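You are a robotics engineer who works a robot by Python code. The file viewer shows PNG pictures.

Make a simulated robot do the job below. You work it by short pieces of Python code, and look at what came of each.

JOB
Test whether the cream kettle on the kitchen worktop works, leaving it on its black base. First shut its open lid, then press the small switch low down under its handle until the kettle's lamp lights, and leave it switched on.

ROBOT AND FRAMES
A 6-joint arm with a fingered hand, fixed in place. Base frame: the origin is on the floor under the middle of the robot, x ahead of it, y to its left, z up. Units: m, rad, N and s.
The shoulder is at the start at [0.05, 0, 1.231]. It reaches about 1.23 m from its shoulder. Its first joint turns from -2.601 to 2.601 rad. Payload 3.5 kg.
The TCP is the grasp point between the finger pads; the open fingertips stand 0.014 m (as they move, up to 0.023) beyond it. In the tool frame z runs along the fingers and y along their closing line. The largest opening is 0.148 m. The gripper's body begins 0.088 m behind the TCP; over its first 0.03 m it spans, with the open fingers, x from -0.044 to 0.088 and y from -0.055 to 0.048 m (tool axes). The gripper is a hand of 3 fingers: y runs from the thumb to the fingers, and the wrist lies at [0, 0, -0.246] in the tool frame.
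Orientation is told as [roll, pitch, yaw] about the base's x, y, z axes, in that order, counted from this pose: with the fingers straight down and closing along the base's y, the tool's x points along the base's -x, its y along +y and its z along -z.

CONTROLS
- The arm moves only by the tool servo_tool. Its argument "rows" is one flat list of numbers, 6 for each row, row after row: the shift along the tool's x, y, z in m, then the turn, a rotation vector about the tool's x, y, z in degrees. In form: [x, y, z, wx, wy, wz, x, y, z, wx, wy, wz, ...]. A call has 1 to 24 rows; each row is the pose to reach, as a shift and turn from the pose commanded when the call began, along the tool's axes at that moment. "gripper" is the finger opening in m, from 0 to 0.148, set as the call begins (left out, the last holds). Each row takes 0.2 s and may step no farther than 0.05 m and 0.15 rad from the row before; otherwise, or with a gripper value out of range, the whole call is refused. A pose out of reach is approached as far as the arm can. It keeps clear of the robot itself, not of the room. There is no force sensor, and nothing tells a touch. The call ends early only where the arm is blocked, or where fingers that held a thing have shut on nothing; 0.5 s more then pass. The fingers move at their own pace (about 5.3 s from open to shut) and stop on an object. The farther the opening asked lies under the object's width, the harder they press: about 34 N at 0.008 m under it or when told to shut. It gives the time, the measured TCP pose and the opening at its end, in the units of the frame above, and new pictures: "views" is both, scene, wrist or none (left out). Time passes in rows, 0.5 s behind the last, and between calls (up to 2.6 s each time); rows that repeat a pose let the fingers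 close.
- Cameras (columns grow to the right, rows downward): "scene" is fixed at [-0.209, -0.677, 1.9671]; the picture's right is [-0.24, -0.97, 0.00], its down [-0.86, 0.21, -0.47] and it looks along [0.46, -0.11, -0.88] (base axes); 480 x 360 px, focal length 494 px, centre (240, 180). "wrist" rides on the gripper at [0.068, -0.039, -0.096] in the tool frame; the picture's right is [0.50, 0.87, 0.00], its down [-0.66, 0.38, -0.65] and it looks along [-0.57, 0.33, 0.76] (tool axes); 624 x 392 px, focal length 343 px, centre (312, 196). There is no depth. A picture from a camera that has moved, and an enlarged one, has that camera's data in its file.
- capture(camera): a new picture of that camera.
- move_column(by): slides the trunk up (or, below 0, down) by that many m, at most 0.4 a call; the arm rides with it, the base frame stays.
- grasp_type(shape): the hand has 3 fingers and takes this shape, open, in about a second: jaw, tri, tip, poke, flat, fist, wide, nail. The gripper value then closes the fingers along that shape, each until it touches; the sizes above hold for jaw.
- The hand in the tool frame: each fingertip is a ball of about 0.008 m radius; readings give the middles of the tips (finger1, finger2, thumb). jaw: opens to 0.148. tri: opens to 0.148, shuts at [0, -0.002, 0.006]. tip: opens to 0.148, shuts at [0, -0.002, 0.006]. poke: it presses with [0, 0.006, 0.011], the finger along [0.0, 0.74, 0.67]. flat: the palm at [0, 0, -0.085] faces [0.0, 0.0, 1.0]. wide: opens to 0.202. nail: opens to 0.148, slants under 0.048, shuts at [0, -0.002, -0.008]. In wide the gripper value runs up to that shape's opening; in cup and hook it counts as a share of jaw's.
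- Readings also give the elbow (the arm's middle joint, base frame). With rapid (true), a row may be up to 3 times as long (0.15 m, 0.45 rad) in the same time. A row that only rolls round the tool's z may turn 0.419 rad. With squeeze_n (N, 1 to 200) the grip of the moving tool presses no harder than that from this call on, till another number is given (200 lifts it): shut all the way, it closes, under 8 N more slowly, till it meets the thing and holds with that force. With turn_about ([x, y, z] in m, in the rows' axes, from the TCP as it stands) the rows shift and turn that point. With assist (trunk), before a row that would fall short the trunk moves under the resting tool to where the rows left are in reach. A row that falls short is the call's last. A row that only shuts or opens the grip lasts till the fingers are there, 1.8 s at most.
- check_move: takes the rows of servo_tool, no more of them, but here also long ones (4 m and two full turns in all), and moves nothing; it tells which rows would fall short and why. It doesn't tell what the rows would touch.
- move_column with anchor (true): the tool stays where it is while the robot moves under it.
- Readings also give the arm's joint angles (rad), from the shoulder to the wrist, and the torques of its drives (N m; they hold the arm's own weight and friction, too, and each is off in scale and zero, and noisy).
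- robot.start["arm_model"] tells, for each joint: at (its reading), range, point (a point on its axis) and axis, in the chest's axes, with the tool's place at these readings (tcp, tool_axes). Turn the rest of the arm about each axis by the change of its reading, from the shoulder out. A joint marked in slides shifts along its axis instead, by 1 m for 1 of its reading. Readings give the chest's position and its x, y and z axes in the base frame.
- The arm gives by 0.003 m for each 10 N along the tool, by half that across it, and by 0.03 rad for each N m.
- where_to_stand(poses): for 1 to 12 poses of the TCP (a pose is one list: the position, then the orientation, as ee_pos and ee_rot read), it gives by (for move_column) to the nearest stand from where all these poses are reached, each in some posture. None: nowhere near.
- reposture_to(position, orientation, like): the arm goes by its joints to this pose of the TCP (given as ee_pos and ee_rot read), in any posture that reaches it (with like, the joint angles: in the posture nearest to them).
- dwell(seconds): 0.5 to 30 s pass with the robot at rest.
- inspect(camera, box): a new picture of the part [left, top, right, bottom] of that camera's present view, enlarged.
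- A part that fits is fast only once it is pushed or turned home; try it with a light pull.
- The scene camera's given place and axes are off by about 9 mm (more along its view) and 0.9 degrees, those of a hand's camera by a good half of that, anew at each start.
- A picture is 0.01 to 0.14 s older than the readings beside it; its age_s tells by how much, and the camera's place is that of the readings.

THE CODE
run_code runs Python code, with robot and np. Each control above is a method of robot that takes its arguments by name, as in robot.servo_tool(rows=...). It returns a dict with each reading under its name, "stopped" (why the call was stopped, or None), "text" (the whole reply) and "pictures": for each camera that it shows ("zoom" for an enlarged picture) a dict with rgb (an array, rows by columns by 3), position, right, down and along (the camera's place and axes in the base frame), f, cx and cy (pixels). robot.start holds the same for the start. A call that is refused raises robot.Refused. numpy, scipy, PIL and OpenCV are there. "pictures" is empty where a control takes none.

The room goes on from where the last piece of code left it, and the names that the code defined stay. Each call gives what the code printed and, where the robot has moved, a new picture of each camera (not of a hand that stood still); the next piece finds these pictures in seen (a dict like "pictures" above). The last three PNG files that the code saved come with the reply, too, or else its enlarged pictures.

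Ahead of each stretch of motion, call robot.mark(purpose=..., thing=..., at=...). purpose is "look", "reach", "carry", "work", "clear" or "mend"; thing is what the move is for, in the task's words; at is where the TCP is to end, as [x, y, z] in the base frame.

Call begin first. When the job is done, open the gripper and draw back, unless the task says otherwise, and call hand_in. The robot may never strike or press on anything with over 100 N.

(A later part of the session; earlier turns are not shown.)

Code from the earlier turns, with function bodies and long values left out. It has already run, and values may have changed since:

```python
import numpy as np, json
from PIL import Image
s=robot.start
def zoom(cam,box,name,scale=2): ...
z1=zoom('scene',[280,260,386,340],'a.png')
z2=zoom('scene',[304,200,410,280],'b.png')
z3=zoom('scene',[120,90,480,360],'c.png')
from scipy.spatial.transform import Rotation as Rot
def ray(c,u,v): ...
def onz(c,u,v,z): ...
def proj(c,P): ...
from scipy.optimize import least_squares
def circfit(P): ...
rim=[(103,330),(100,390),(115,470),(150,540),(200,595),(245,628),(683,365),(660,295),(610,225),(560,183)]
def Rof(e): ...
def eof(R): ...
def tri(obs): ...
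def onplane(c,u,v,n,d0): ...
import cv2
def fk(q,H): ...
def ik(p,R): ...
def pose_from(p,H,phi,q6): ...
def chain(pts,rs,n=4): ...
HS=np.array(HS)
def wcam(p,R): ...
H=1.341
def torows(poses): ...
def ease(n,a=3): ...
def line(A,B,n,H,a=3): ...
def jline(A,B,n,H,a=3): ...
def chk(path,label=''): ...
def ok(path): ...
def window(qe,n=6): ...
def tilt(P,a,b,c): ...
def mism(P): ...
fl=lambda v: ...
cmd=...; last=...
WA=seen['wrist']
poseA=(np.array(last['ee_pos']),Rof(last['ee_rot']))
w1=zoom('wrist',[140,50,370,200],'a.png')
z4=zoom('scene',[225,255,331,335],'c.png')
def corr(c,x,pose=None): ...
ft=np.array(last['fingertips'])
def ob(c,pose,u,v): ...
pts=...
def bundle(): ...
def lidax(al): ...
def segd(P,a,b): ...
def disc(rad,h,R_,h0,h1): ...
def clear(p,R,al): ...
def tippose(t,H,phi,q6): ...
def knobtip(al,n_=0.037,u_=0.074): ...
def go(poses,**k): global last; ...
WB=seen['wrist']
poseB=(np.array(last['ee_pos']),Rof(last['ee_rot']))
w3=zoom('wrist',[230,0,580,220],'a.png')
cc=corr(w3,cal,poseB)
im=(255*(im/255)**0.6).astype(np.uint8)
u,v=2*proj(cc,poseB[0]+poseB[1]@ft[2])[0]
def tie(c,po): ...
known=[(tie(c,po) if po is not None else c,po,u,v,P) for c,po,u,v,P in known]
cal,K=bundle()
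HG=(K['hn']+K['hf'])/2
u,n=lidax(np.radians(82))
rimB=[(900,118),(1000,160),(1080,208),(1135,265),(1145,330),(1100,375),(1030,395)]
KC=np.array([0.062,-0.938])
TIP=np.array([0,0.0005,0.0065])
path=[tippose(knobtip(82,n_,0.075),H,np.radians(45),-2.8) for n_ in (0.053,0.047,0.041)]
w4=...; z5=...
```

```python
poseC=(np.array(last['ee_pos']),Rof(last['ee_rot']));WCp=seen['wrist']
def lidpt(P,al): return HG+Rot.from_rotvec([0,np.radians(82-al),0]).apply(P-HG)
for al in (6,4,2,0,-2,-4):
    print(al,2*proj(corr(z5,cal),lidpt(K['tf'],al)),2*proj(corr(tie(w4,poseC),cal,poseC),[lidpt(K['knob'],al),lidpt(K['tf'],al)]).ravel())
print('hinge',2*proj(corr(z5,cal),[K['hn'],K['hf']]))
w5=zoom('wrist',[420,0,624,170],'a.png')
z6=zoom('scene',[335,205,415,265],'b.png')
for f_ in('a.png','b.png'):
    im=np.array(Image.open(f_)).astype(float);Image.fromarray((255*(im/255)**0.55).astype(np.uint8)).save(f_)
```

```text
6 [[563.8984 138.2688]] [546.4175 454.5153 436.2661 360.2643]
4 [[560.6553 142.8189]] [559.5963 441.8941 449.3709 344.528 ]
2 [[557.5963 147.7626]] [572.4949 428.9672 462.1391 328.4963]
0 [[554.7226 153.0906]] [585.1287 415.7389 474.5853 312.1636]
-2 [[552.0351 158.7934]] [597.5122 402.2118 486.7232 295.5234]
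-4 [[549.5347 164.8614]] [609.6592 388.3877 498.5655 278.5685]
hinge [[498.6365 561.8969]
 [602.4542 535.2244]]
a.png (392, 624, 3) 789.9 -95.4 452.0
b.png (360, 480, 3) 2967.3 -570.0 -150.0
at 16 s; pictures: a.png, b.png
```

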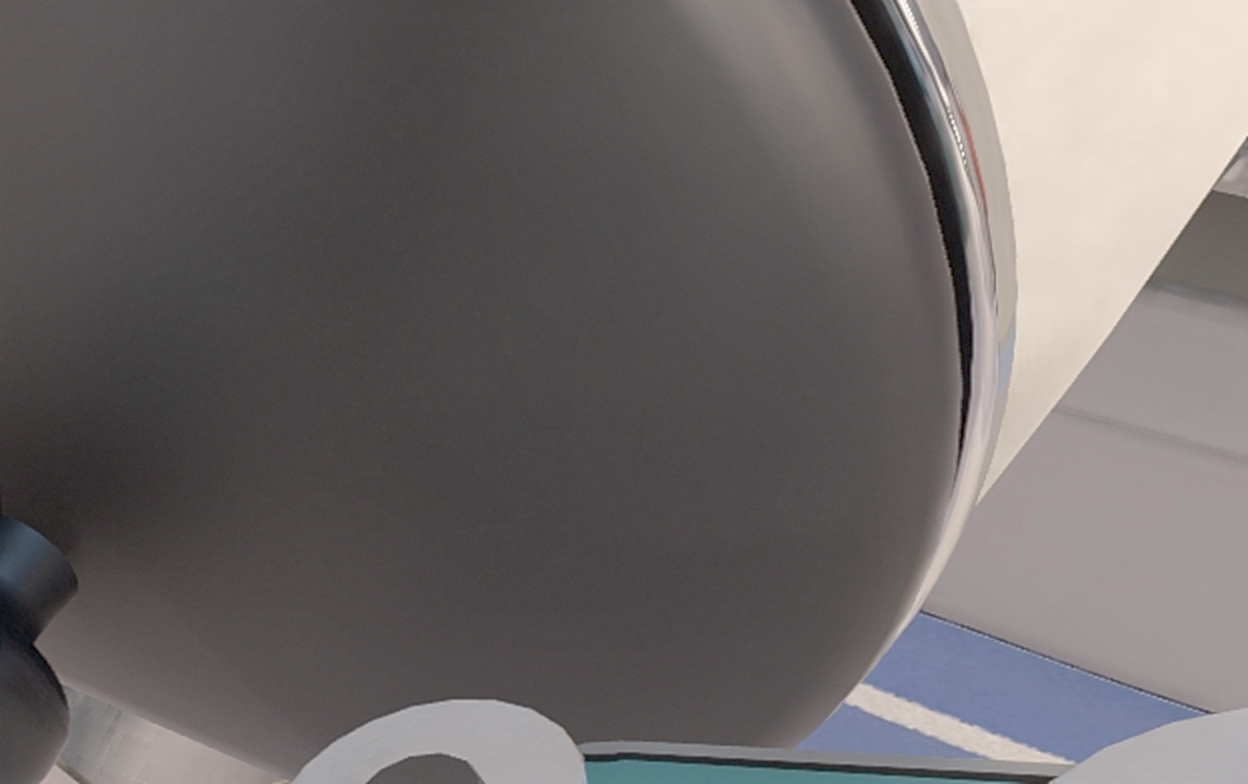

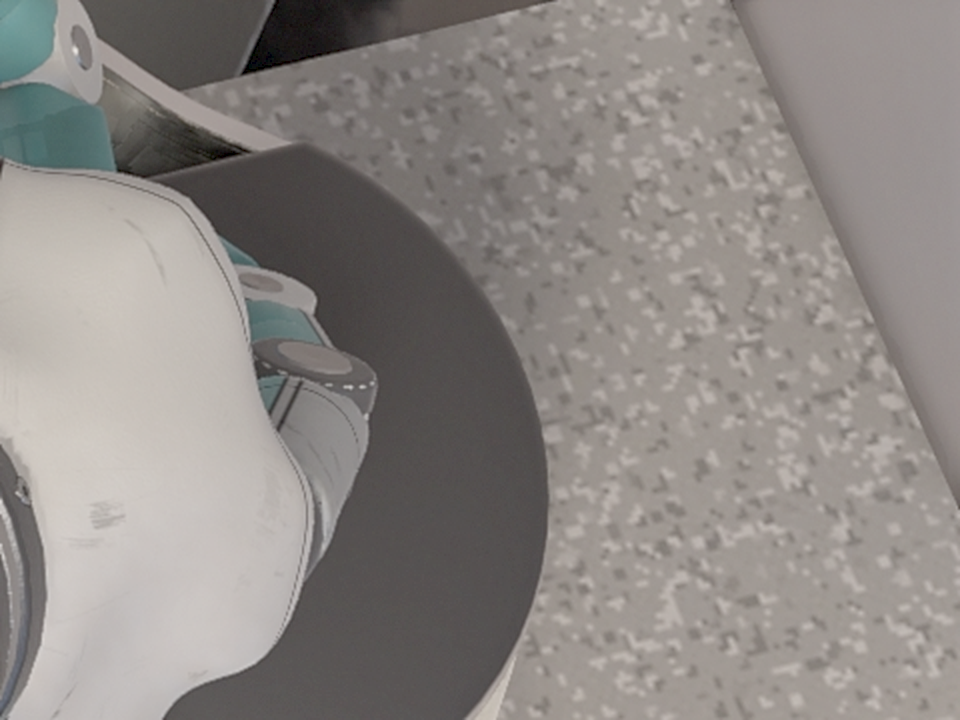

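```python
t0_=knobtip(0,0.037,0.075)
path=[tippose(t0_-np.array([0,0,d]),H,np.radians(55),-2.8) for d in (0.0015,0.003)]
if chk(path):
    robot.mark(purpose='work',thing="kettle's open lid",at=fl(path[-1][0]))
    go(path)
    w5=zoom('wrist',[420,0,624,170],'a.png')
    z7=zoom('scene',[335,205,415,265],'b.png')
    w6=zoom('wrist',[150,20,550,270],'c.png')
    for f_ in('a.png','b.png'):
        im=np.array(Image.open(f_)).astype(float);Image.fromarray((255*(im/255)**0.55).astype(np.uint8)).save(f_)
```

```text
every row is in reach
time: 16.7
ee_pos: [0.0718, -0.9333, 1.1667]
ee_rot: [-0.328, -0.719, -0.481]
finger_gap: 0.0002
shape: poke
fingertips: [[0.0153, 0.0089, -0.0319], [-0.0161, 0.0089, -0.0327], [-0.0002, -0.0006, 0.0064]]
joint angles: [1.669, 0.0, 0.164, 0.194, 0.572, -1.011, -2.803]
joint torques: [0.42, -0.06, -1.77, -1.43, -0.69, -0.82, -0.04]
elbow: [-0.0196, -0.6925, 1.3404]
joints allow a turn about the tool's z of: [5.76, -0.175]
trunk travel left (down, up): [-0.856, 0.114]
chest position: [-0.0004, 0.0006, 1.3403]
chest axes: [[1.0, 0.0001, 0.0], [-0.0001, 1.0, -0.0008], [0.0, 0.0008, 1.0]]
aim [ 0.0718 -0.9346  1.1644] [-0.3271 -0.7087 -0.4794] stopped None
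a.png (392, 624, 3) 789.9 -95.4 452.0
b.png (360, 480, 3) 2967.3 -570.0 -150.0
c.png (392, 624, 3) 534.4 252.7 275.6
at 17 s; pictures: scene, wrist, c.png, a.png, b.png
```

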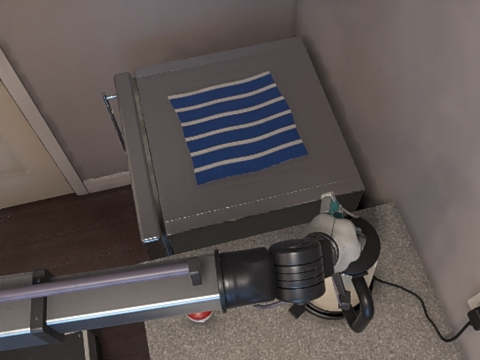

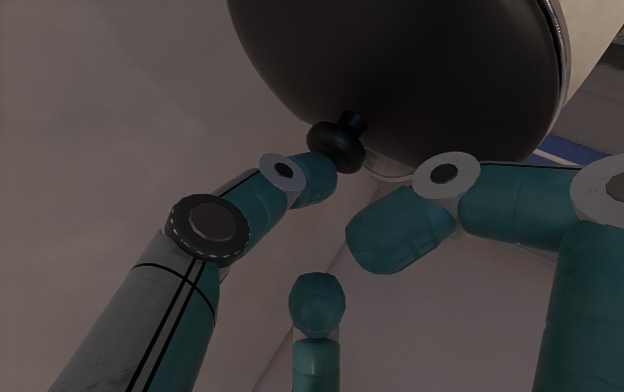

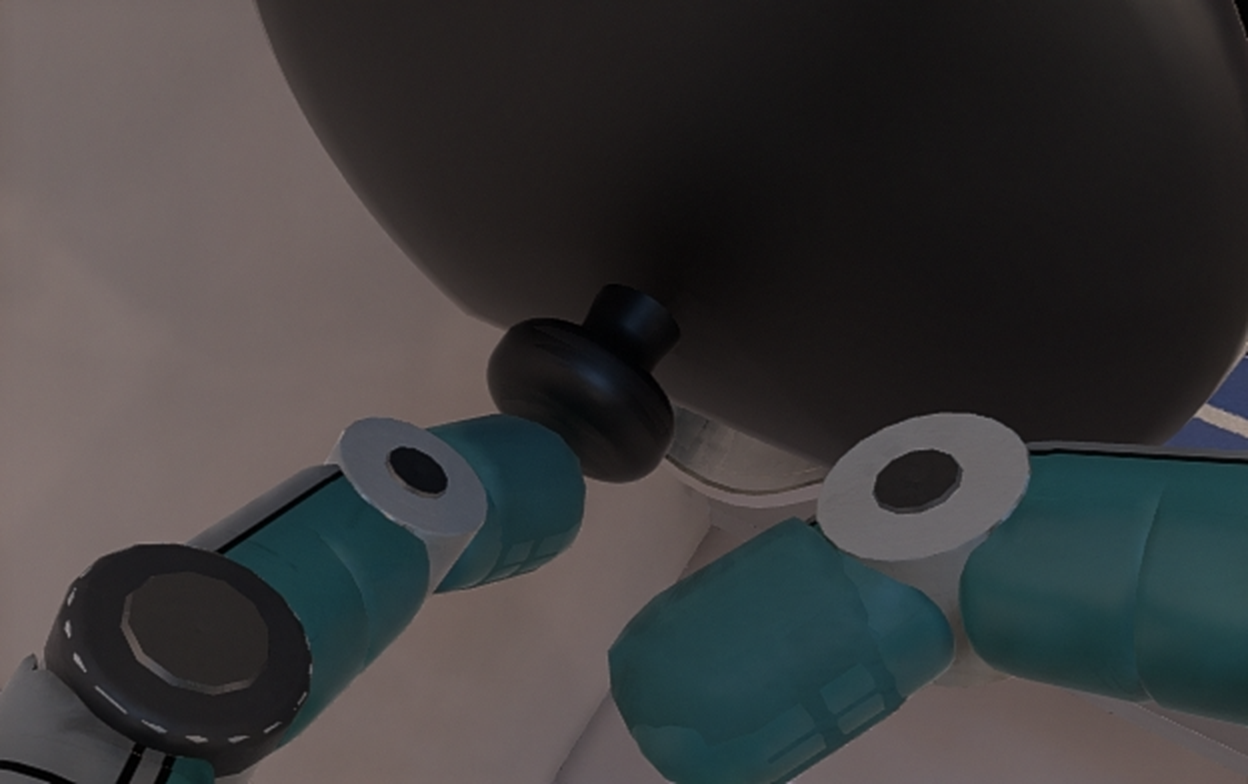

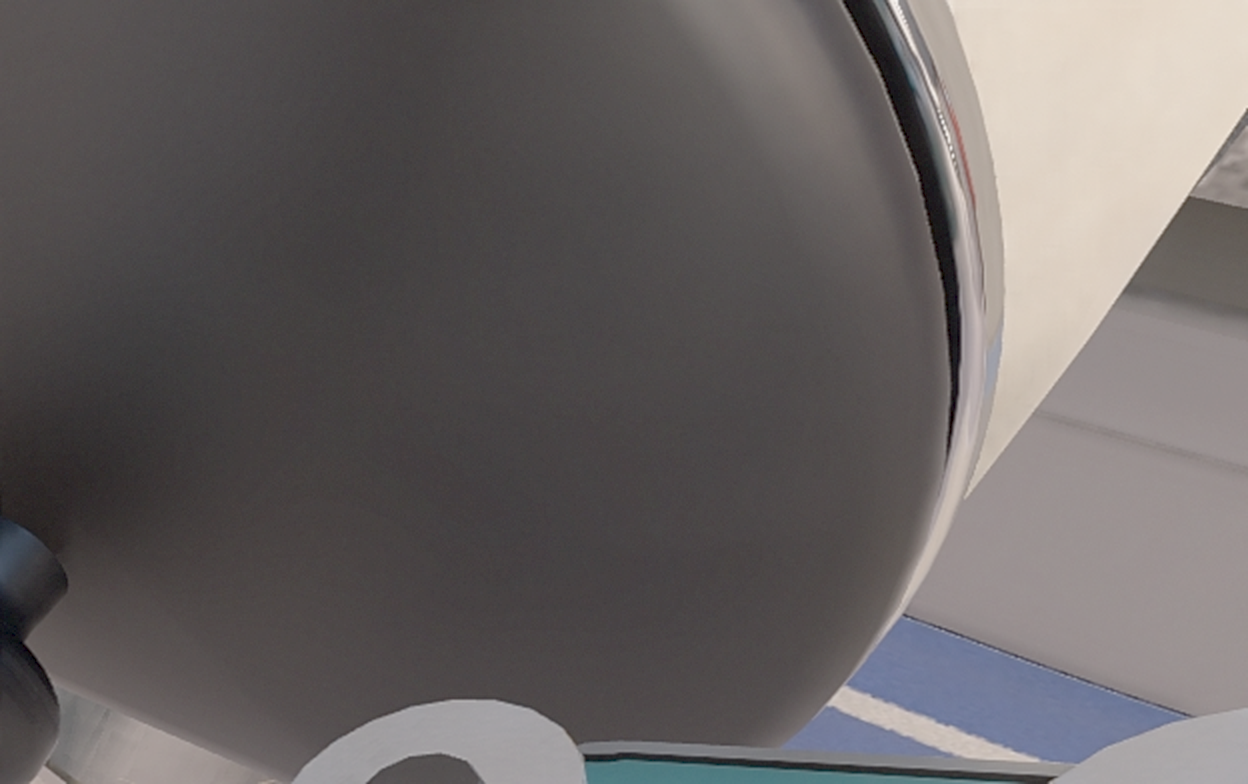

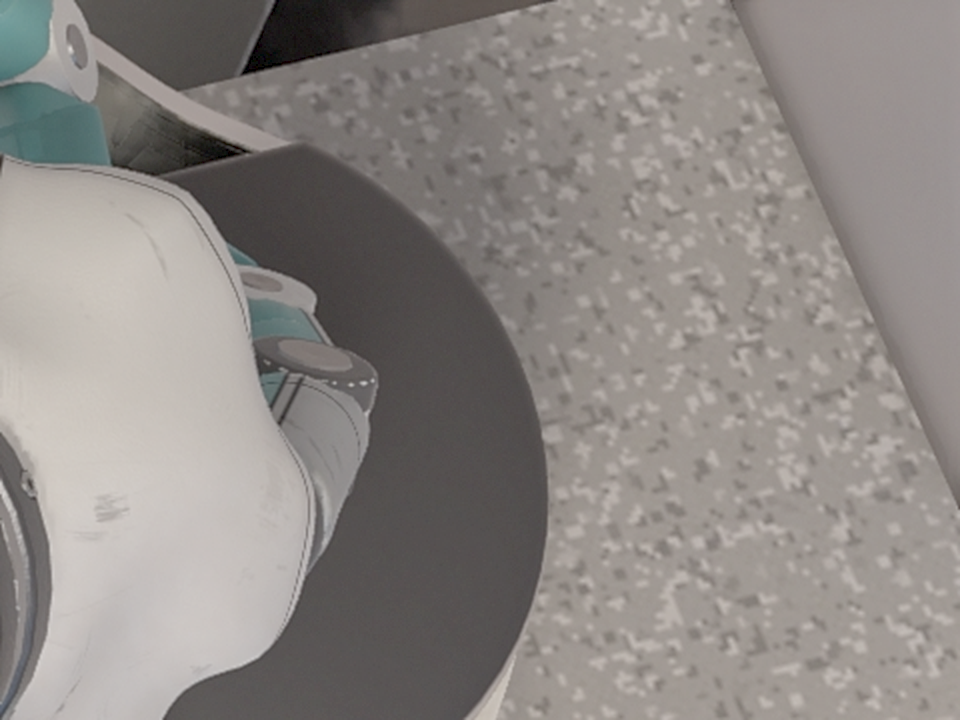

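```python
padpx=[(78,455),(160,368),(238,442),(155,531)]
PC=np.array([onz(corr(z1,cal),u/2,v/2,0.951) for u,v in padpx]);print(PC,PC.mean(0))
pad=PC.mean(0)
a_=t0_-np.array([0,0,0.003]); d_=np.array([pad[0],pad[1],1.172])
b_=a_+np.array([0,0,0.024]); c_=a_+0.3*(d_-a_); c_[2]=1.175
path=[]
for t in ease(9,1):
    tp=(1-t)**3*a_+3*(1-t)**2*t*b_+3*(1-t)*t*t*c_+t**3*d_
    fr=np.linalg.norm((tp-a_)[:2])/np.linalg.norm((d_-a_)[:2])
    path.append(tippose(tp,H,np.radians(55+17*fr),-2.8)); print(tp,clear(*path[-1],0))
pe,Re=path[-1]
print('descent',np.min([clear(pe-np.array([0,0,d]),Re,0) for d in np.linspace(0,0.22,23)],0))
if chk(path):
    robot.mark(purpose='reach',thing="kettle's switch",at=[float(pe[0]),float(pe[1]),0.988])
    go(path)
```

```text
[[ 0.0087 -0.823   0.951 ]
 [ 0.0231 -0.8471  0.951 ]
 [ 0.0025 -0.8593  0.951 ]
 [-0.012  -0.835   0.951 ]] [ 0.0056 -0.8411  0.951 ]
[ 0.0744 -0.9376  1.1637] [0.013  0.0014 0.0121 0.0246 0.0626]
[ 0.0724 -0.9348  1.1699] [0.0174 0.0075 0.0184 0.029  0.0666]
[ 0.0684 -0.9291  1.1737] [0.0207 0.012  0.0238 0.0323 0.0702]
[ 0.0622 -0.9205  1.1756] [0.0236 0.0176 0.0301 0.0352 0.0741]
[ 0.0538 -0.9086  1.1759] [0.0296 0.0271 0.0395 0.0402 0.0723]
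[ 0.043  -0.8936  1.1753] [0.0329 0.0417 0.0533 0.0445 0.0717]
[ 0.0299 -0.8752  1.174 ] [0.0327 0.0617 0.0724 0.0444 0.0757]
[ 0.0143 -0.8534  1.1726] [0.0445 0.0869 0.0967 0.0544 0.0866]
[ 0.0056 -0.8411  1.172 ] [0.0553 0.1014 0.1108 0.064  0.0951]
descent [0.0429 0.0989 0.104  0.0248 0.0738]
 every row is in reach
time: 18.9
ee_pos: [0.0045, -0.8368, 1.1766]
ee_rot: [-0.543, -0.671, -0.481]
finger_gap: 0.0002
shape: poke
fingertips: [[0.0153, 0.0089, -0.0319], [-0.0161, 0.0089, -0.0327], [0.0004, 0.0004, 0.0057]]
joint angles: [1.723, 0.0, 0.101, 0.129, 0.466, -0.846, -2.796]
joint torques: [-0.64, -0.08, -0.05, 0.08, 0.17, 0.37, 0.05]
elbow: [-0.0343, -0.5662, 1.3398]
joints allow a turn about the tool's z of: [5.76, -0.175]
trunk travel left (down, up): [-0.856, 0.114]
chest position: [-0.0009, -0.0009, 1.3402]
chest axes: [[1.0, 0.0, 0.0001], [0.0, 1.0, 0.0001], [-0.0001, -0.0001, 1.0]]
aim [ 0.0038 -0.8368  1.1766] [-0.5484 -0.6692 -0.4789] stopped None
at 19 s; pictures: scene, wrist
```

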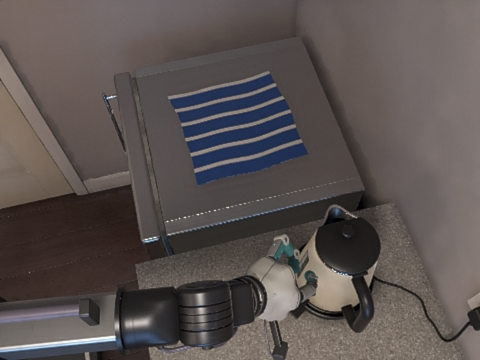

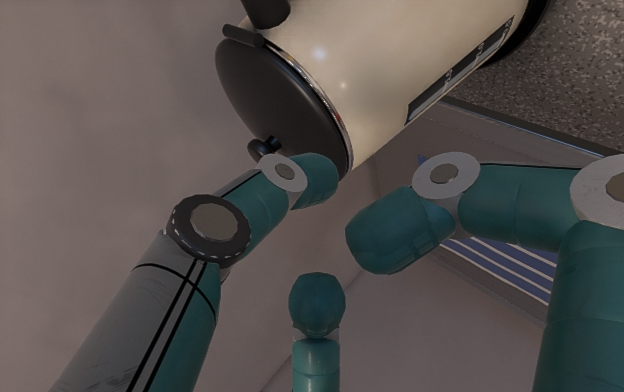

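```python
poseD=(np.array(last['ee_pos']),Rof(last['ee_rot']))
w7=zoom('wrist',[170,10,450,186],'a.png')
z8=zoom('scene',[304,200,410,280],'b.png')
w8=zoom('wrist',[360,0,590,145],'c.png')
def bright(f_,g=0.6):
    im=np.array(Image.open(f_)).astype(float);Image.fromarray((255*(im/255)**g).astype(np.uint8)).save(f_)
bright('a.png');bright('b.png')
print(2*proj(corr(tie(w8,poseD),cal,poseD),[K[n] for n in('g1','g2','g3','g4')]))
```

```text
a.png (392, 624, 3) 763.0 316.5 414.3
b.png (360, 480, 3) 2225.5 -286.5 -90.0
c.png (392, 624, 3) 926.1 -128.7 529.9
[[831.3511  93.5017]
 [266.9637 575.0288]
 [239.2744 695.1722]
 [752.4514 262.6658]]
at 19 s; pictures: c.png, a.png, b.png
```

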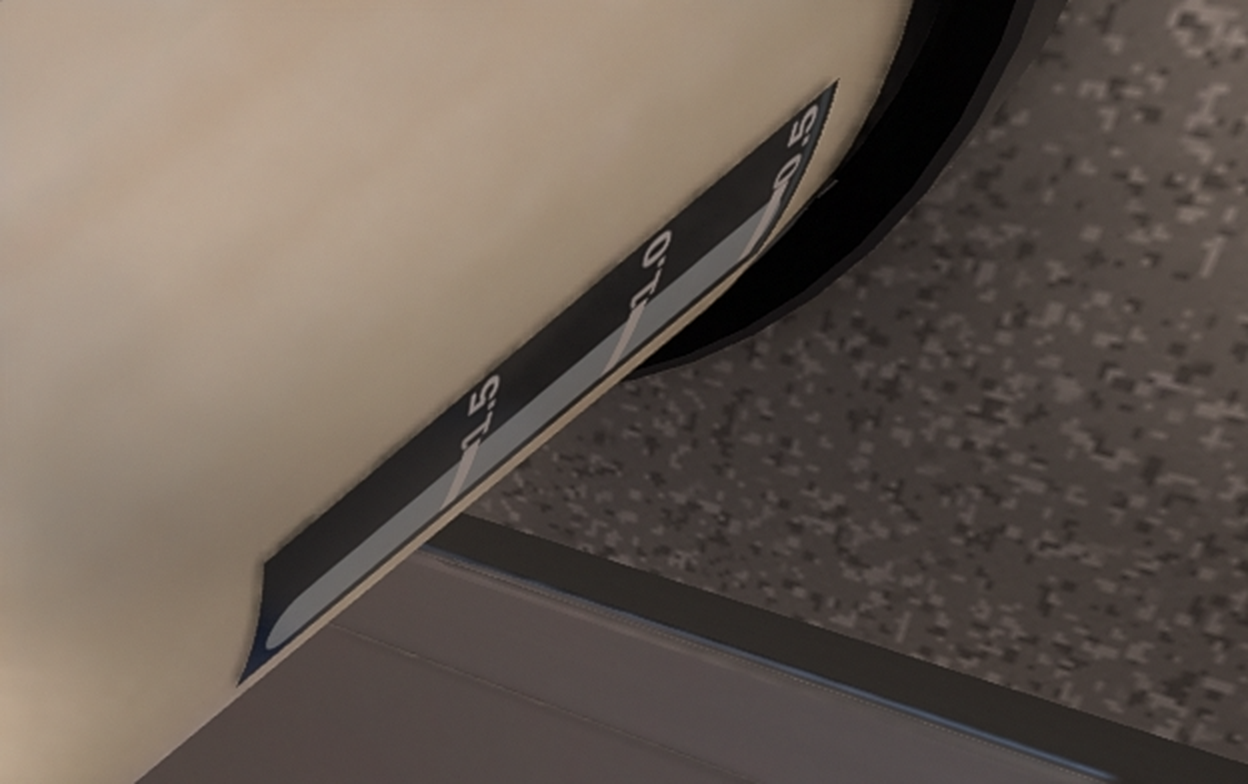

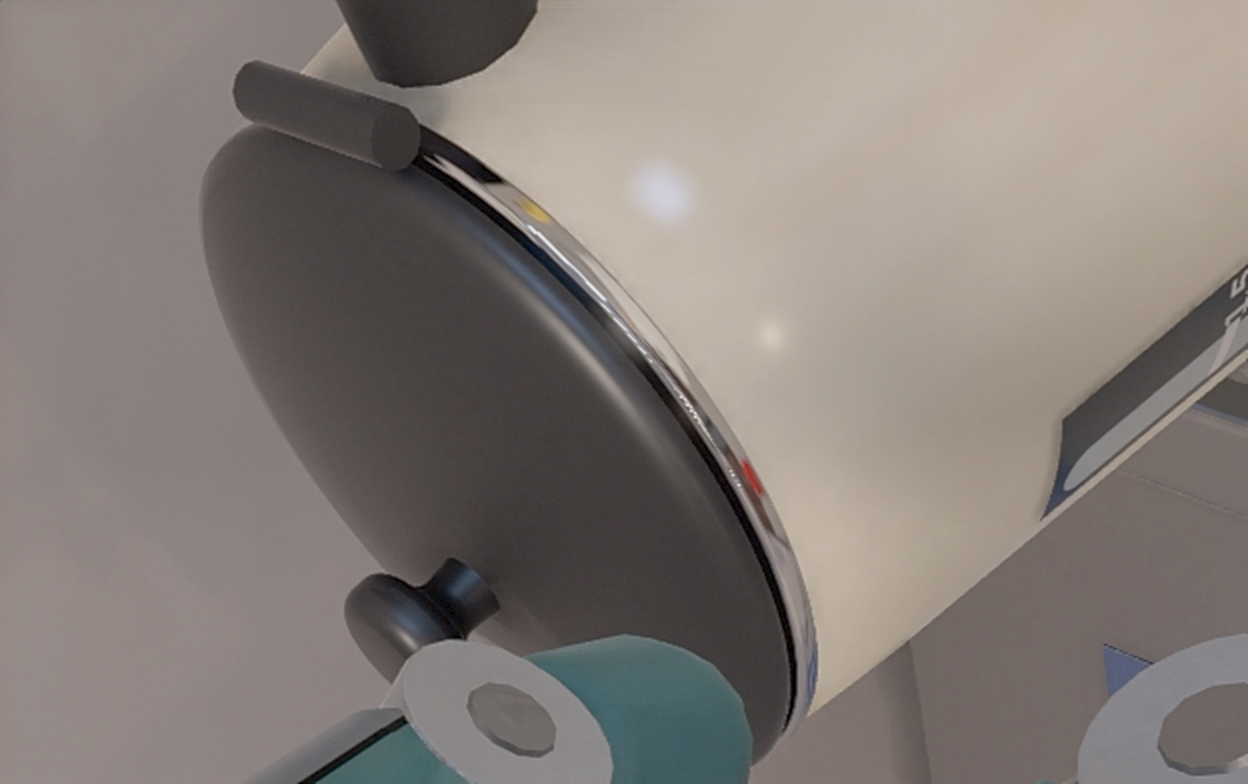

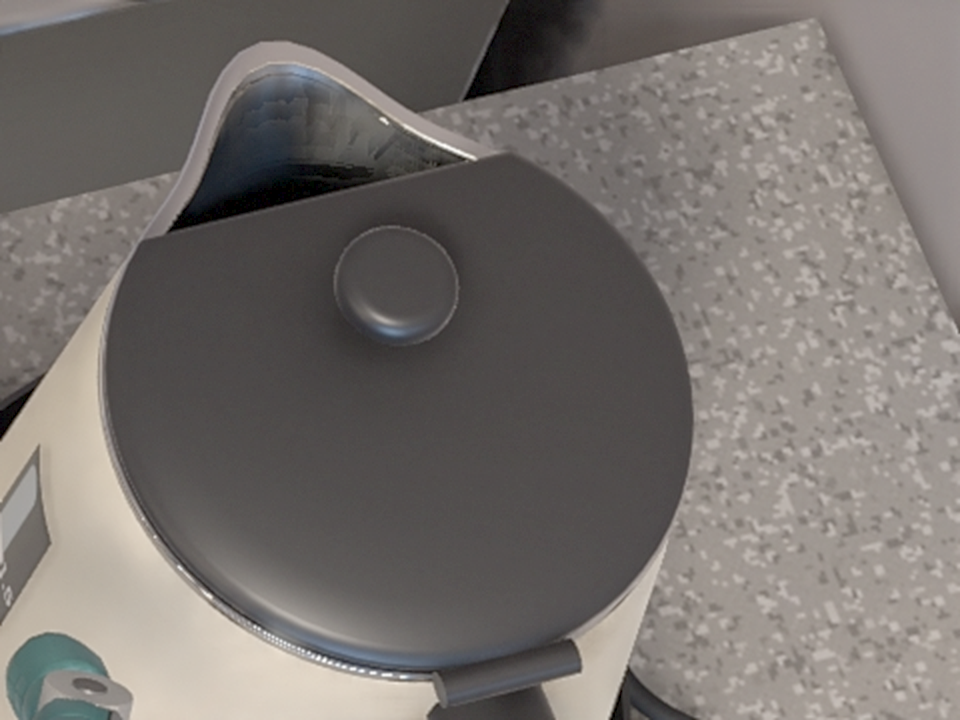

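```python
im=z3['rgb'].astype(float); sm=cv2.GaussianBlur(im,(0,0),4)
o=np.zeros((420,480,3),np.uint8);o[:360]=np.clip((sm-60)*2.8,0,255)
pe,Re=cmd[0]-np.array([0,0,0.188]),cmd[1]
cz=corr(z3,cal)
for h in HS:
    P=pe+Re@h[:3];u,v=proj(cz,P)[0];cv2.circle(o,(int(u),int(v)),int(h[3]*cz['f']/((P-cz['position'])@cz['along'])),(0,255,255),1)
Image.fromarray(o).resize((960,840)).save('a.png')
print('lowest parts',[(round(float((pe+Re@h[:3])[2]-h[3]),3)) for h in HS[-5:]])
```

```text
lowest parts [1.02, 1.039, 1.077, 1.093, 1.009]
at 19 s; pictures: a.png
```

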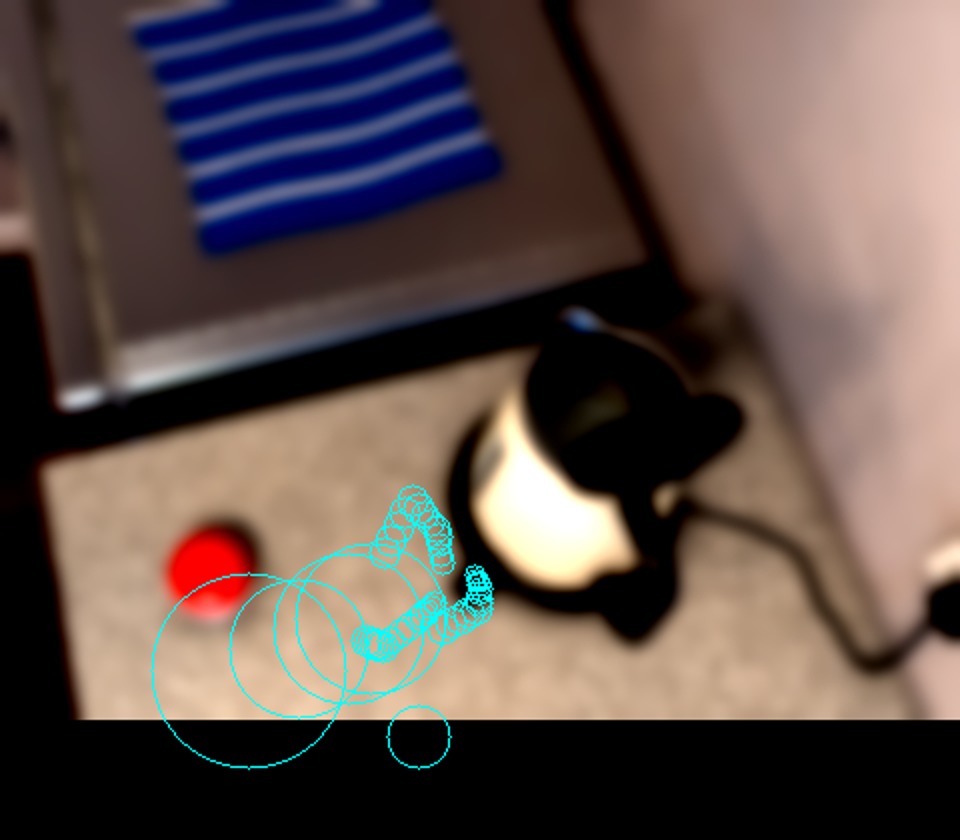

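```python
robot.mark(purpose='reach',thing="kettle's switch",at=fl(pe))
last=robot.move_column(by=-0.188);print(last['text'])
H-=0.188;cmd[0]=pe.copy();print(pe)
poseE=(np.array(last['ee_pos']),Rof(last['ee_rot']))
w9=zoom('wrist',[220,10,540,211],'a.png');bright('a.png')
z9=zoom('scene',[260,260,366,340],'b.png')
```

```text
time: 21.5
ee_pos: [0.0073, -0.8363, 0.9891]
ee_rot: [-0.546, -0.667, -0.481]
finger_gap: 0.0002
shape: poke
fingertips: [[0.0153, 0.0089, -0.0319], [-0.0161, 0.0089, -0.0327], [0.0004, 0.0004, 0.0057]]
joint angles: [1.721, 0.0, 0.101, 0.129, 0.461, -0.845, -2.793]
joint torques: [-0.54, -0.07, 0.31, 0.28, 0.17, 0.37, 0.03]
elbow: [-0.0358, -0.5635, 1.1538]
trunk travel left (down, up): [-0.668, 0.302]
chest position: [0.0015, 0.0003, 1.1538]
chest axes: [[1.0, 0.0, 0.0], [0.0, 1.0, 0.0], [0.0, 0.0, 1.0]]
[ 0.0038 -0.8368  0.9886]
a.png (392, 624, 3) 668.0 179.4 362.7
b.png (360, 480, 3) 2225.5 -88.5 -360.0
at 21 s; pictures: scene, wrist, a.png, b.png
```

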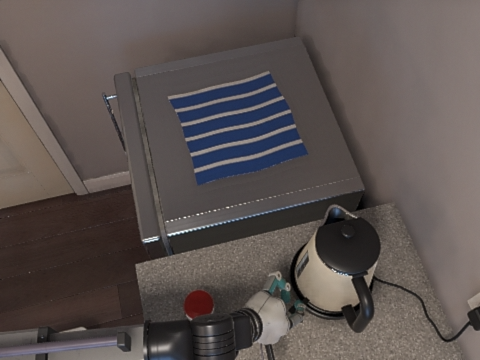

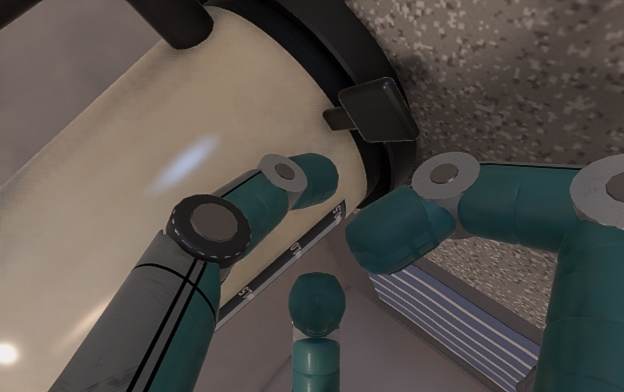

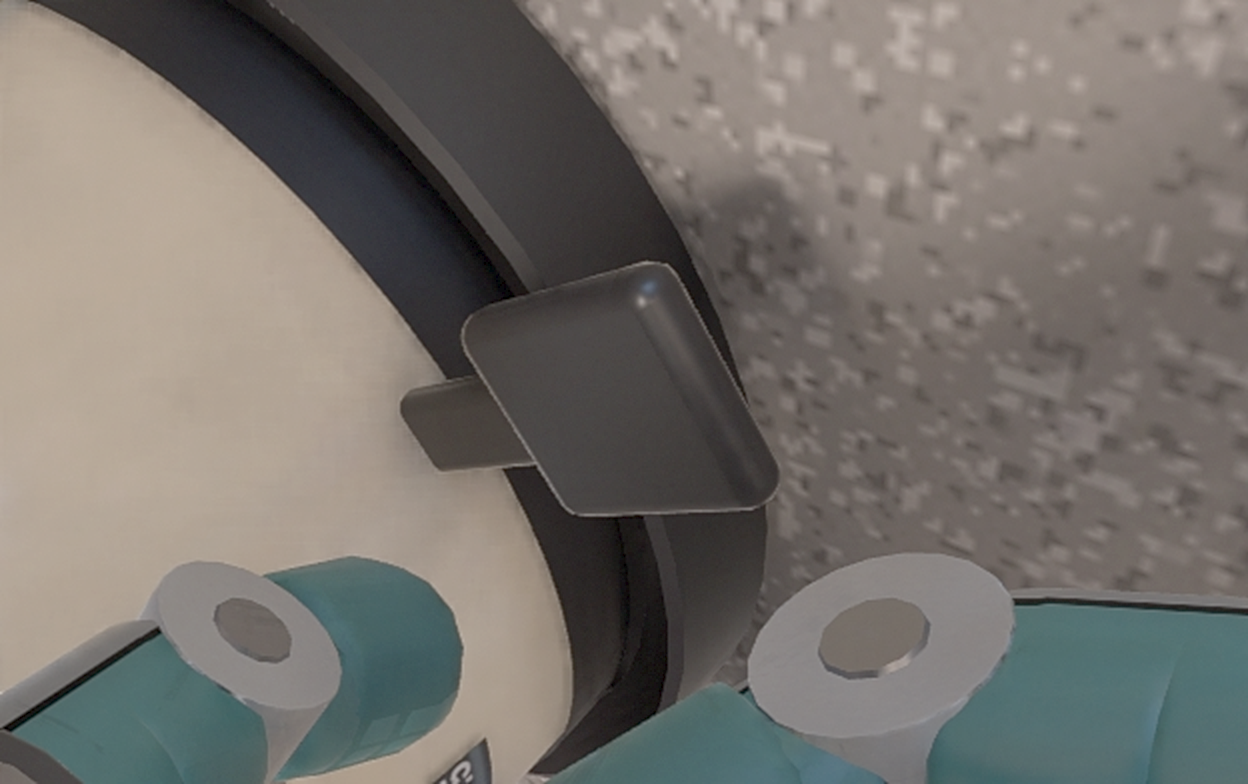

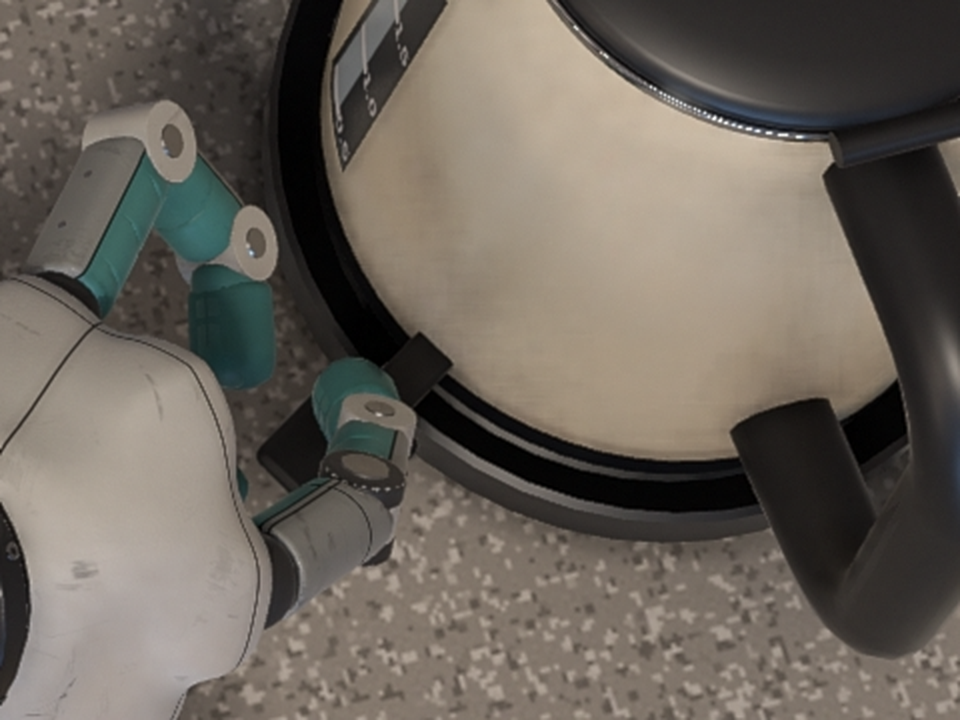

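```python
poseE=((np.array(last['ee_pos'])+cmd[0])/2,Rof(last['ee_rot']))
t9=tie(w9,poseE)
pts.pop('pc',None)
pts['p1']=[ob(t9,poseE,481,335),ob(z1,None,228,442)];pts['p2']=[ob(t9,poseE,583,496),ob(z1,None,160,379)]
pts['p3']=[ob(t9,poseE,652,285),ob(z1,None,155,520)];pts['p4']=[ob(t9,poseE,755,484),ob(z1,None,89,455)]
pts['stem'].append(ob(t9,poseE,440,470));pts['stem2']=[ob(t9,poseE,401,409),ob(z1,None,272,364)]
pts['g1'].append(ob(t9,poseE,487,739))
t8=tie(w8,poseD);t7=tie(w7,poseD)
pts['g1'].append(ob(t8,poseD,838,79));pts['g2'].append(ob(t8,poseD,265,565));pts['g3'].append(ob(t8,poseD,238,686));pts['hn'].append(ob(t7,poseD,396,136))
tw=poseE[0]+poseE[1]@TIP
known+=[(z9,None,356/2,400/2,tw),(t9,poseE,368/2,650/2,tw)]
cal,K=bundle()
pad=np.mean([K[n] for n in('p1','p2','p3','p4')],0);print('pad',pad,'tip',tw,'cmd tip',cmd[0]+cmd[1]@TIP)
```

```text
cal [-0.0005  0.0025  0.0054  0.0086 -0.0046 -0.0086 -0.0034 -0.0001  0.0028
  0.0067  0.0061 -0.0057] rms 0.5506254235804017 1.4390088349722603
hn [-0.0011 -0.9232  1.1258] [0.0009 0.0008 0.0008]
hf [-0.0008 -0.9514  1.1257] [0.0009 0.0009 0.0008]
knob [-0.0119 -0.9375  1.2026] [0.0009 0.0008 0.0007]
kfoot [ 0.0006 -0.9373  1.2007] [0.0009 0.0011 0.001 ]
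tn [ 0.0152 -0.8965  1.2286] [0.001  0.001  0.0009]
tf [ 0.014  -0.9786  1.2282] [0.001  0.0011 0.001 ]
g1 [ 0.064  -0.859   0.9612] [0.0011 0.0008 0.0011]
g2 [ 0.0635 -0.8711  1.0714] [0.0012 0.0009 0.0014]
g3 [ 0.0847 -0.8752  1.0717] [0.0012 0.0009 0.0013]
g4 [ 0.0888 -0.8637  0.9635] [0.0015 0.0012 0.0024]
stem [ 0.0259 -0.8667  0.9509] [0.0012 0.001  0.0013]
p1 [ 0.0024 -0.8565  0.9492] [0.0012 0.0011 0.0015]
p2 [ 0.0202 -0.8455  0.9494] [0.0013 0.001  0.0014]
p3 [-0.0098 -0.8352  0.9475] [0.0013 0.0011 0.0017]
p4 [ 0.0079 -0.8243  0.9488] [0.0013 0.001  0.0016]
stem2 [ 0.0169 -0.8711  0.951 ] [0.0012 0.0011 0.0013]
pad [ 0.0052 -0.8404  0.9487] tip [ 0.0074 -0.8408  0.9843] cmd tip [ 0.0056 -0.8411  0.984 ]
at 21 s; pictures: none, as the robot has not moved
```

```python
ta=cmd[0]+cmd[1]@TIP
zs=[0.980,0.974,0.968,0.963,0.9595,0.9565,0.954,0.952]
txy=np.array([0.0045,-0.8402])
path=[tippose(np.r_[ta[:2]+(txy-ta[:2])*min(1,(i+1)/4),z_],H,np.radians(72),-2.8) for i,z_ in enumerate(zs)]
print(clear(*path[-1],0))
if chk(path):
    robot.mark(purpose='work',thing="kettle's switch",at=fl(path[-1][0]))
    go(path)
    w10=zoom('wrist',[170,70,490,271],'a.png');bright('a.png')
    z10=zoom('scene',[260,225,413,340],'b.png')
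```

```text
[0.0924 0.2118 0.1533 0.0262 0.0719]
 every row is in reach
time: 23.4
ee_pos: [0.0052, -0.8372, 0.9574]
ee_rot: [-0.448, -0.484, -0.459]
finger_gap: 0.0002
shape: poke
fingertips: [[0.0153, 0.0089, -0.0319], [-0.0161, 0.0089, -0.0327], [0.0004, 0.0004, 0.0057]]
joint angles: [1.7, 0.0, 0.117, 0.145, 0.312, -0.991, -2.791]
joint torques: [0.29, -0.07, 0.28, 0.32, 0.18, 0.33, -0.01]
elbow: [-0.0286, -0.5943, 1.1545]
joints allow a turn about the tool's z of: [5.76, -0.175]
trunk travel left (down, up): [-0.668, 0.302]
chest position: [0.0015, 0.0003, 1.1536]
chest axes: [[1.0, 0.0, 0.0], [0.0, 1.0, 0.0001], [0.0, -0.0001, 1.0]]
aim [ 0.003  -0.8368  0.9574] [-0.4492 -0.4866 -0.456 ] stopped None
a.png (392, 624, 3) 668.0 276.9 245.7
b.png (360, 480, 3) 1548.1 -62.1 -140.9
at 23 s; pictures: scene, wrist, a.png, b.png
```

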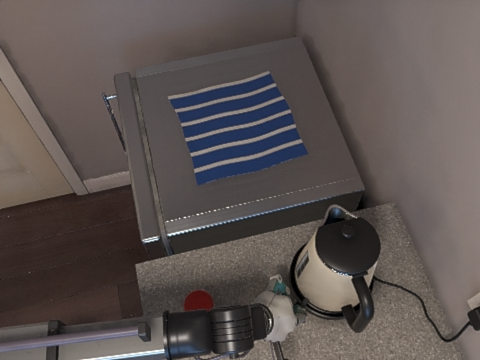

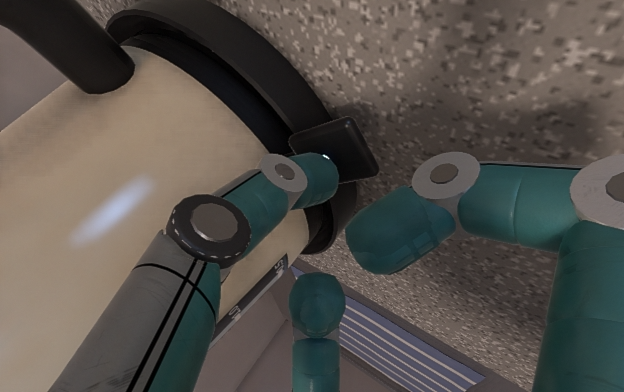

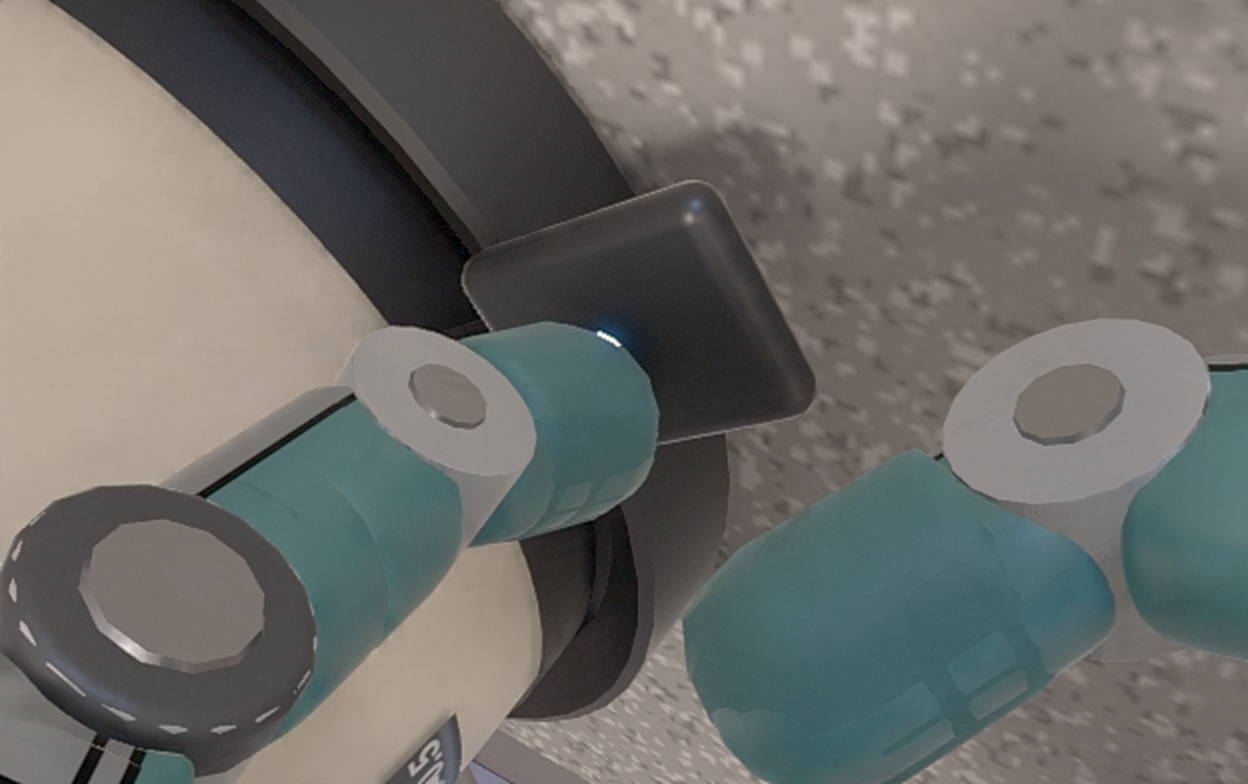

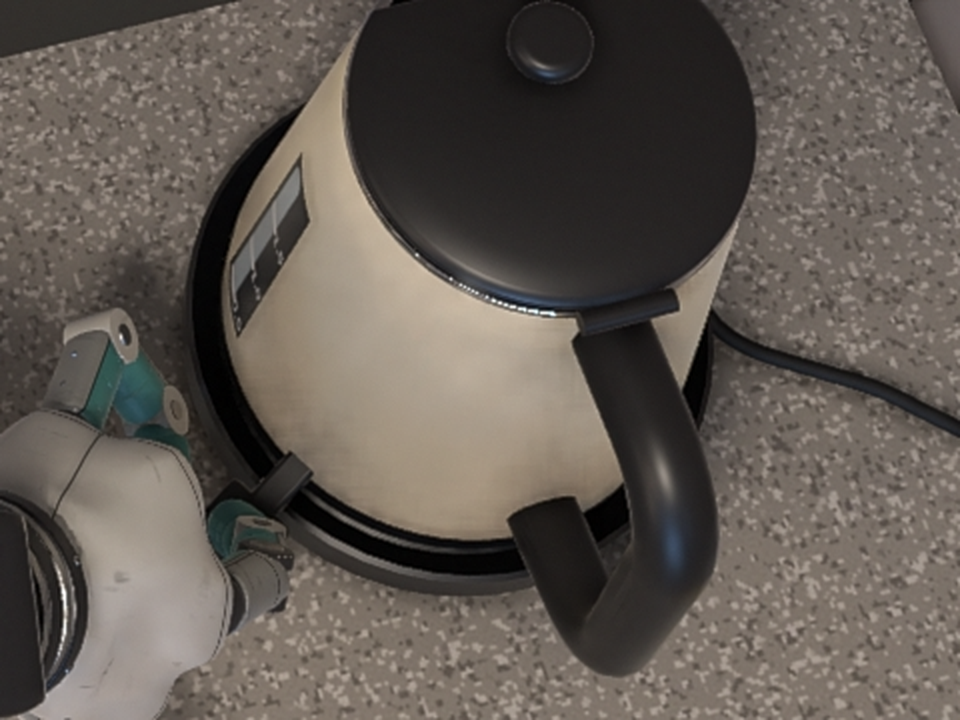

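```python
poseF=((np.array(last['ee_pos'])+cmd[0])/2,Rof(last['ee_rot']))
cF=corr(tie(w10,poseF),cal,poseF)
out_=np.r_[(pad[:2]-KC)/np.linalg.norm(pad[:2]-KC),0];axs=np.cross([0,0,1],out_)
obsF=np.array([(482,277),(695,203),(792,393)])/2
def mv(x,P):
    pv=np.r_[KC,0.9487]+out_*x[1]; return pv+Rot.from_rotvec(axs*x[0]).apply(P-pv)
so=least_squares(lambda x:np.r_[(proj(cF,mv(x,np.array([K['p1'],K['p3'],K['p4']])))-obsF).ravel(),(x[1]-0.077)/0.002],[0.2,0.077])
print(np.degrees(so.x[0]),so.x[1],so.fun)
pc_=mv(so.x,pad);nn=Rot.from_rotvec(axs*so.x[0]).apply([0,0,1]);tF=poseF[0]+poseF[1]@TIP
print(pc_,tF,'tip centre over paddle mid plane',(tF-pc_)@nn)
```

```text
14.5687247361749 0.07633480111284105 [ 1.1392  2.0102  0.608   0.9469  0.8418 -0.6458 -0.3326]
[ 0.0058 -0.8414  0.9395] [ 0.0056 -0.8404  0.952 ] tip centre over paddle mid plane 0.01234238260842321
at 23 s; pictures: none, as the robot has not moved
```

```python
path=[tippose(np.array(t_),H,np.radians(72),-2.8) for t_ in [(0.0045,-0.840,0.956),(0.004,-0.839,0.965),(0.003,-0.835,0.976),(0.001,-0.828,0.986),(0.0,-0.822,0.992)]]
if chk(path):
    robot.mark(purpose='clear',thing="kettle's switch",at=[-0.02,-0.715,1.07])
    go(path)
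    w11=zoom('wrist',[190,0,510,201],'a.png')
```

```text
every row is in reach
time: 24.9
ee_pos: [0.0011, -0.8173, 0.9951]
ee_rot: [-0.551, -0.719, -0.51]
finger_gap: 0.0002
shape: poke
fingertips: [[0.0153, 0.0089, -0.0319], [-0.0161, 0.0089, -0.0327], [0.0004, 0.0004, 0.0057]]
joint angles: [1.737, 0.0, 0.089, 0.117, 0.503, -0.819, -2.787]
joint torques: [-0.18, -0.05, 0.11, 0.15, 0.19, 0.5, 0.01]
elbow: [-0.0414, -0.5387, 1.1547]
joints allow a turn about the tool's z of: [5.76, -0.175]
trunk travel left (down, up): [-0.668, 0.302]
chest position: [0.0015, 0.0002, 1.1535]
chest axes: [[1.0, 0.0, 0.0], [0.0, 1.0, 0.0001], [0.0, -0.0001, 1.0]]
aim [-0.0019 -0.8175  0.9963] [-0.5542 -0.723  -0.5046] stopped None
a.png (392, 624, 3) 668.0 237.9 382.2
at 25 s; pictures: scene, wrist, a.png
```

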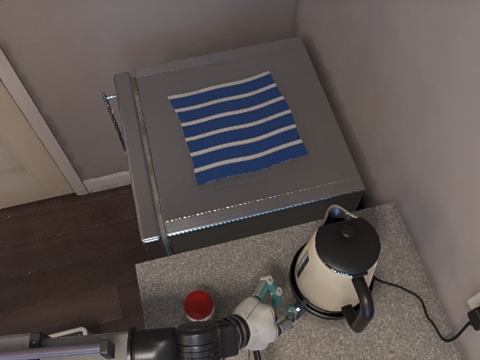

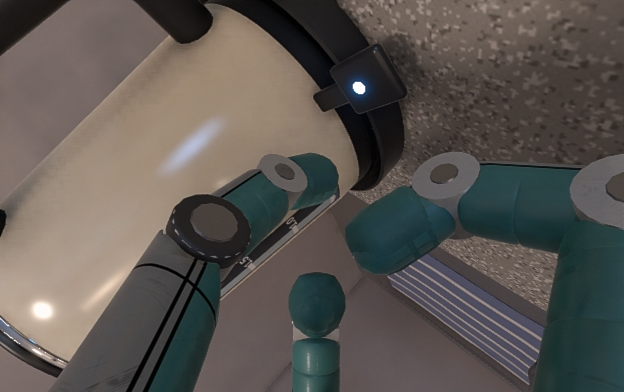

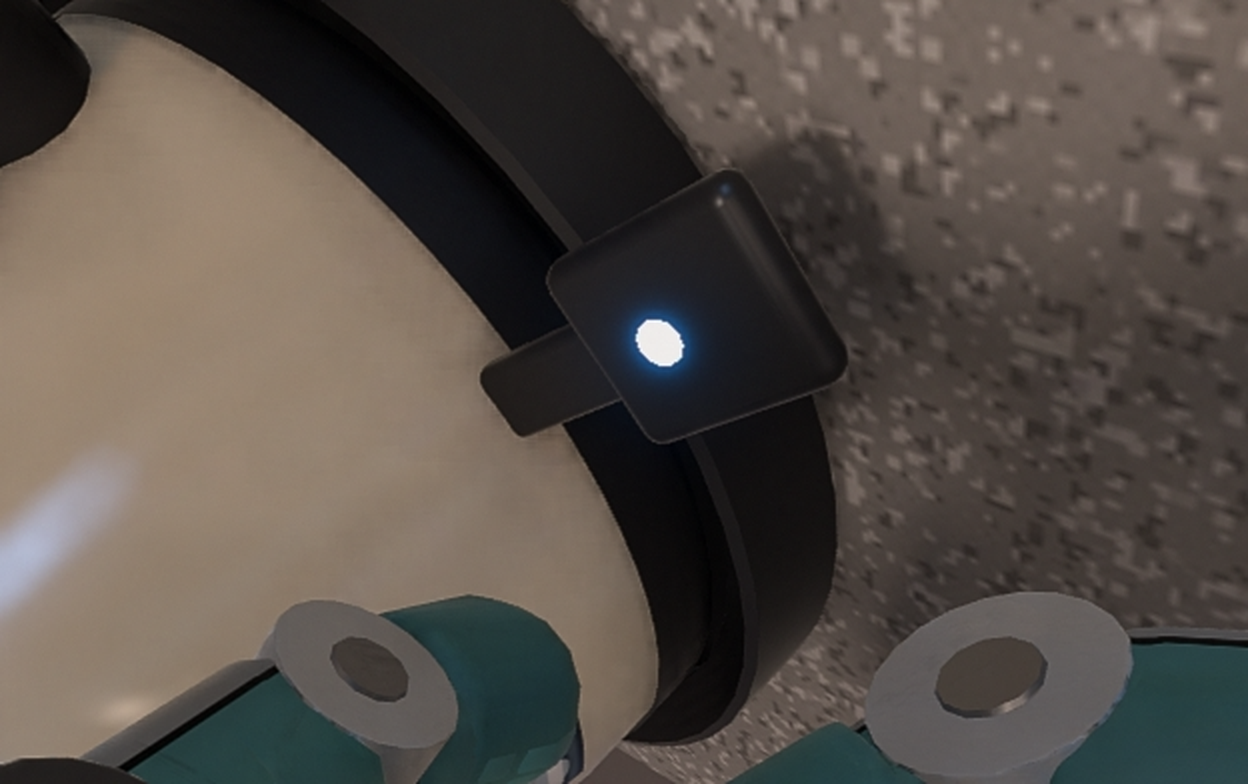

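```python
E=tippose(np.array([-0.01,-0.712,1.075]),H,np.radians(86),-2.8)
path=line(cmd,E,7,H,a=2)
print(torows(path)[1],np.array([ik(*x)[0] for x in path])[[0,3,6]])
print('open tips',E[0]+np.array([[.071,.041,.006],[-.071,.041,.006],[0,-.082,.006]])@E[1].T)
if chk(path):
    robot.mark(purpose='clear',thing="kettle",at=fl(E[0]))
    if go(path):
        last=robot.grasp_type(shape='jaw');print(last['text'])
    z12=zoom('scene',[260,190,460,340],'a.png')
```

```text
[np.float64(0.02810505999655592), 0.08814724031425787] [[ 1.7429  0.      0.0974  0.0974  0.5201 -0.793  -2.7996]
 [ 1.7419  0.      0.0509  0.0509  0.5743 -0.564  -2.7984]
 [ 1.7326  0.      0.0196  0.0196  0.6163 -0.3874 -2.8   ]]
open tips [[-0.0165 -0.6868  0.9975]
 [ 0.0632 -0.718   1.1108]
 [-0.0781 -0.7302  1.1179]]
 every row is in reach
time: 26.6
ee_pos: [-0.0089, -0.7069, 1.0757]
ee_rot: [-1.027, -0.924, -0.376]
finger_gap: 0.0002
shape: poke
fingertips: [[0.0153, 0.0089, -0.0319], [-0.0161, 0.0089, -0.0327], [0.0004, 0.0004, 0.0057]]
joint angles: [1.73, 0.0, 0.005, 0.033, 0.611, -0.391, -2.793]
joint torques: [0.12, -0.07, 0.38, 0.36, 0.21, 0.52, 0.04]
elbow: [-0.0085, -0.3737, 1.1541]
joints allow a turn about the tool's z of: [5.76, -0.175]
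trunk travel left (down, up): [-0.668, 0.302]
chest position: [0.0015, 0.0004, 1.1535]
chest axes: [[1.0, 0.0, 0.0], [0.0, 1.0, 0.0], [0.0, 0.0, 1.0]]
aim [-0.0108 -0.7059  1.0773] [-1.0343 -0.9234 -0.3731] stopped None
time: 27.5
ee_pos: [-0.0088, -0.7073, 1.0756]
ee_rot: [-1.026, -0.923, -0.379]
finger_gap: 0.1442
shape: jaw
fingertips: [[0.0686, 0.0398, 0.0059], [-0.069, 0.0404, 0.0067], [-0.0006, -0.0812, 0.0069]]
joint angles: [1.73, 0.0, 0.007, 0.033, 0.611, -0.391, -2.794]
joint torques: [-0.14, -0.05, -0.2, 0.04, 0.13, 0.58, -0.03]
elbow: [-0.0095, -0.376, 1.1498]
trunk travel left (down, up): [-0.668, 0.302]
chest position: [0.0015, 0.0004, 1.1535]
chest axes: [[1.0, 0.0, 0.0], [0.0, 1.0, 0.0], [0.0, 0.0, 1.0]]
a.png (360, 480, 3) 1186.9 -48.0 -24.0
at 27 s; pictures: scene, wrist, a.png
```

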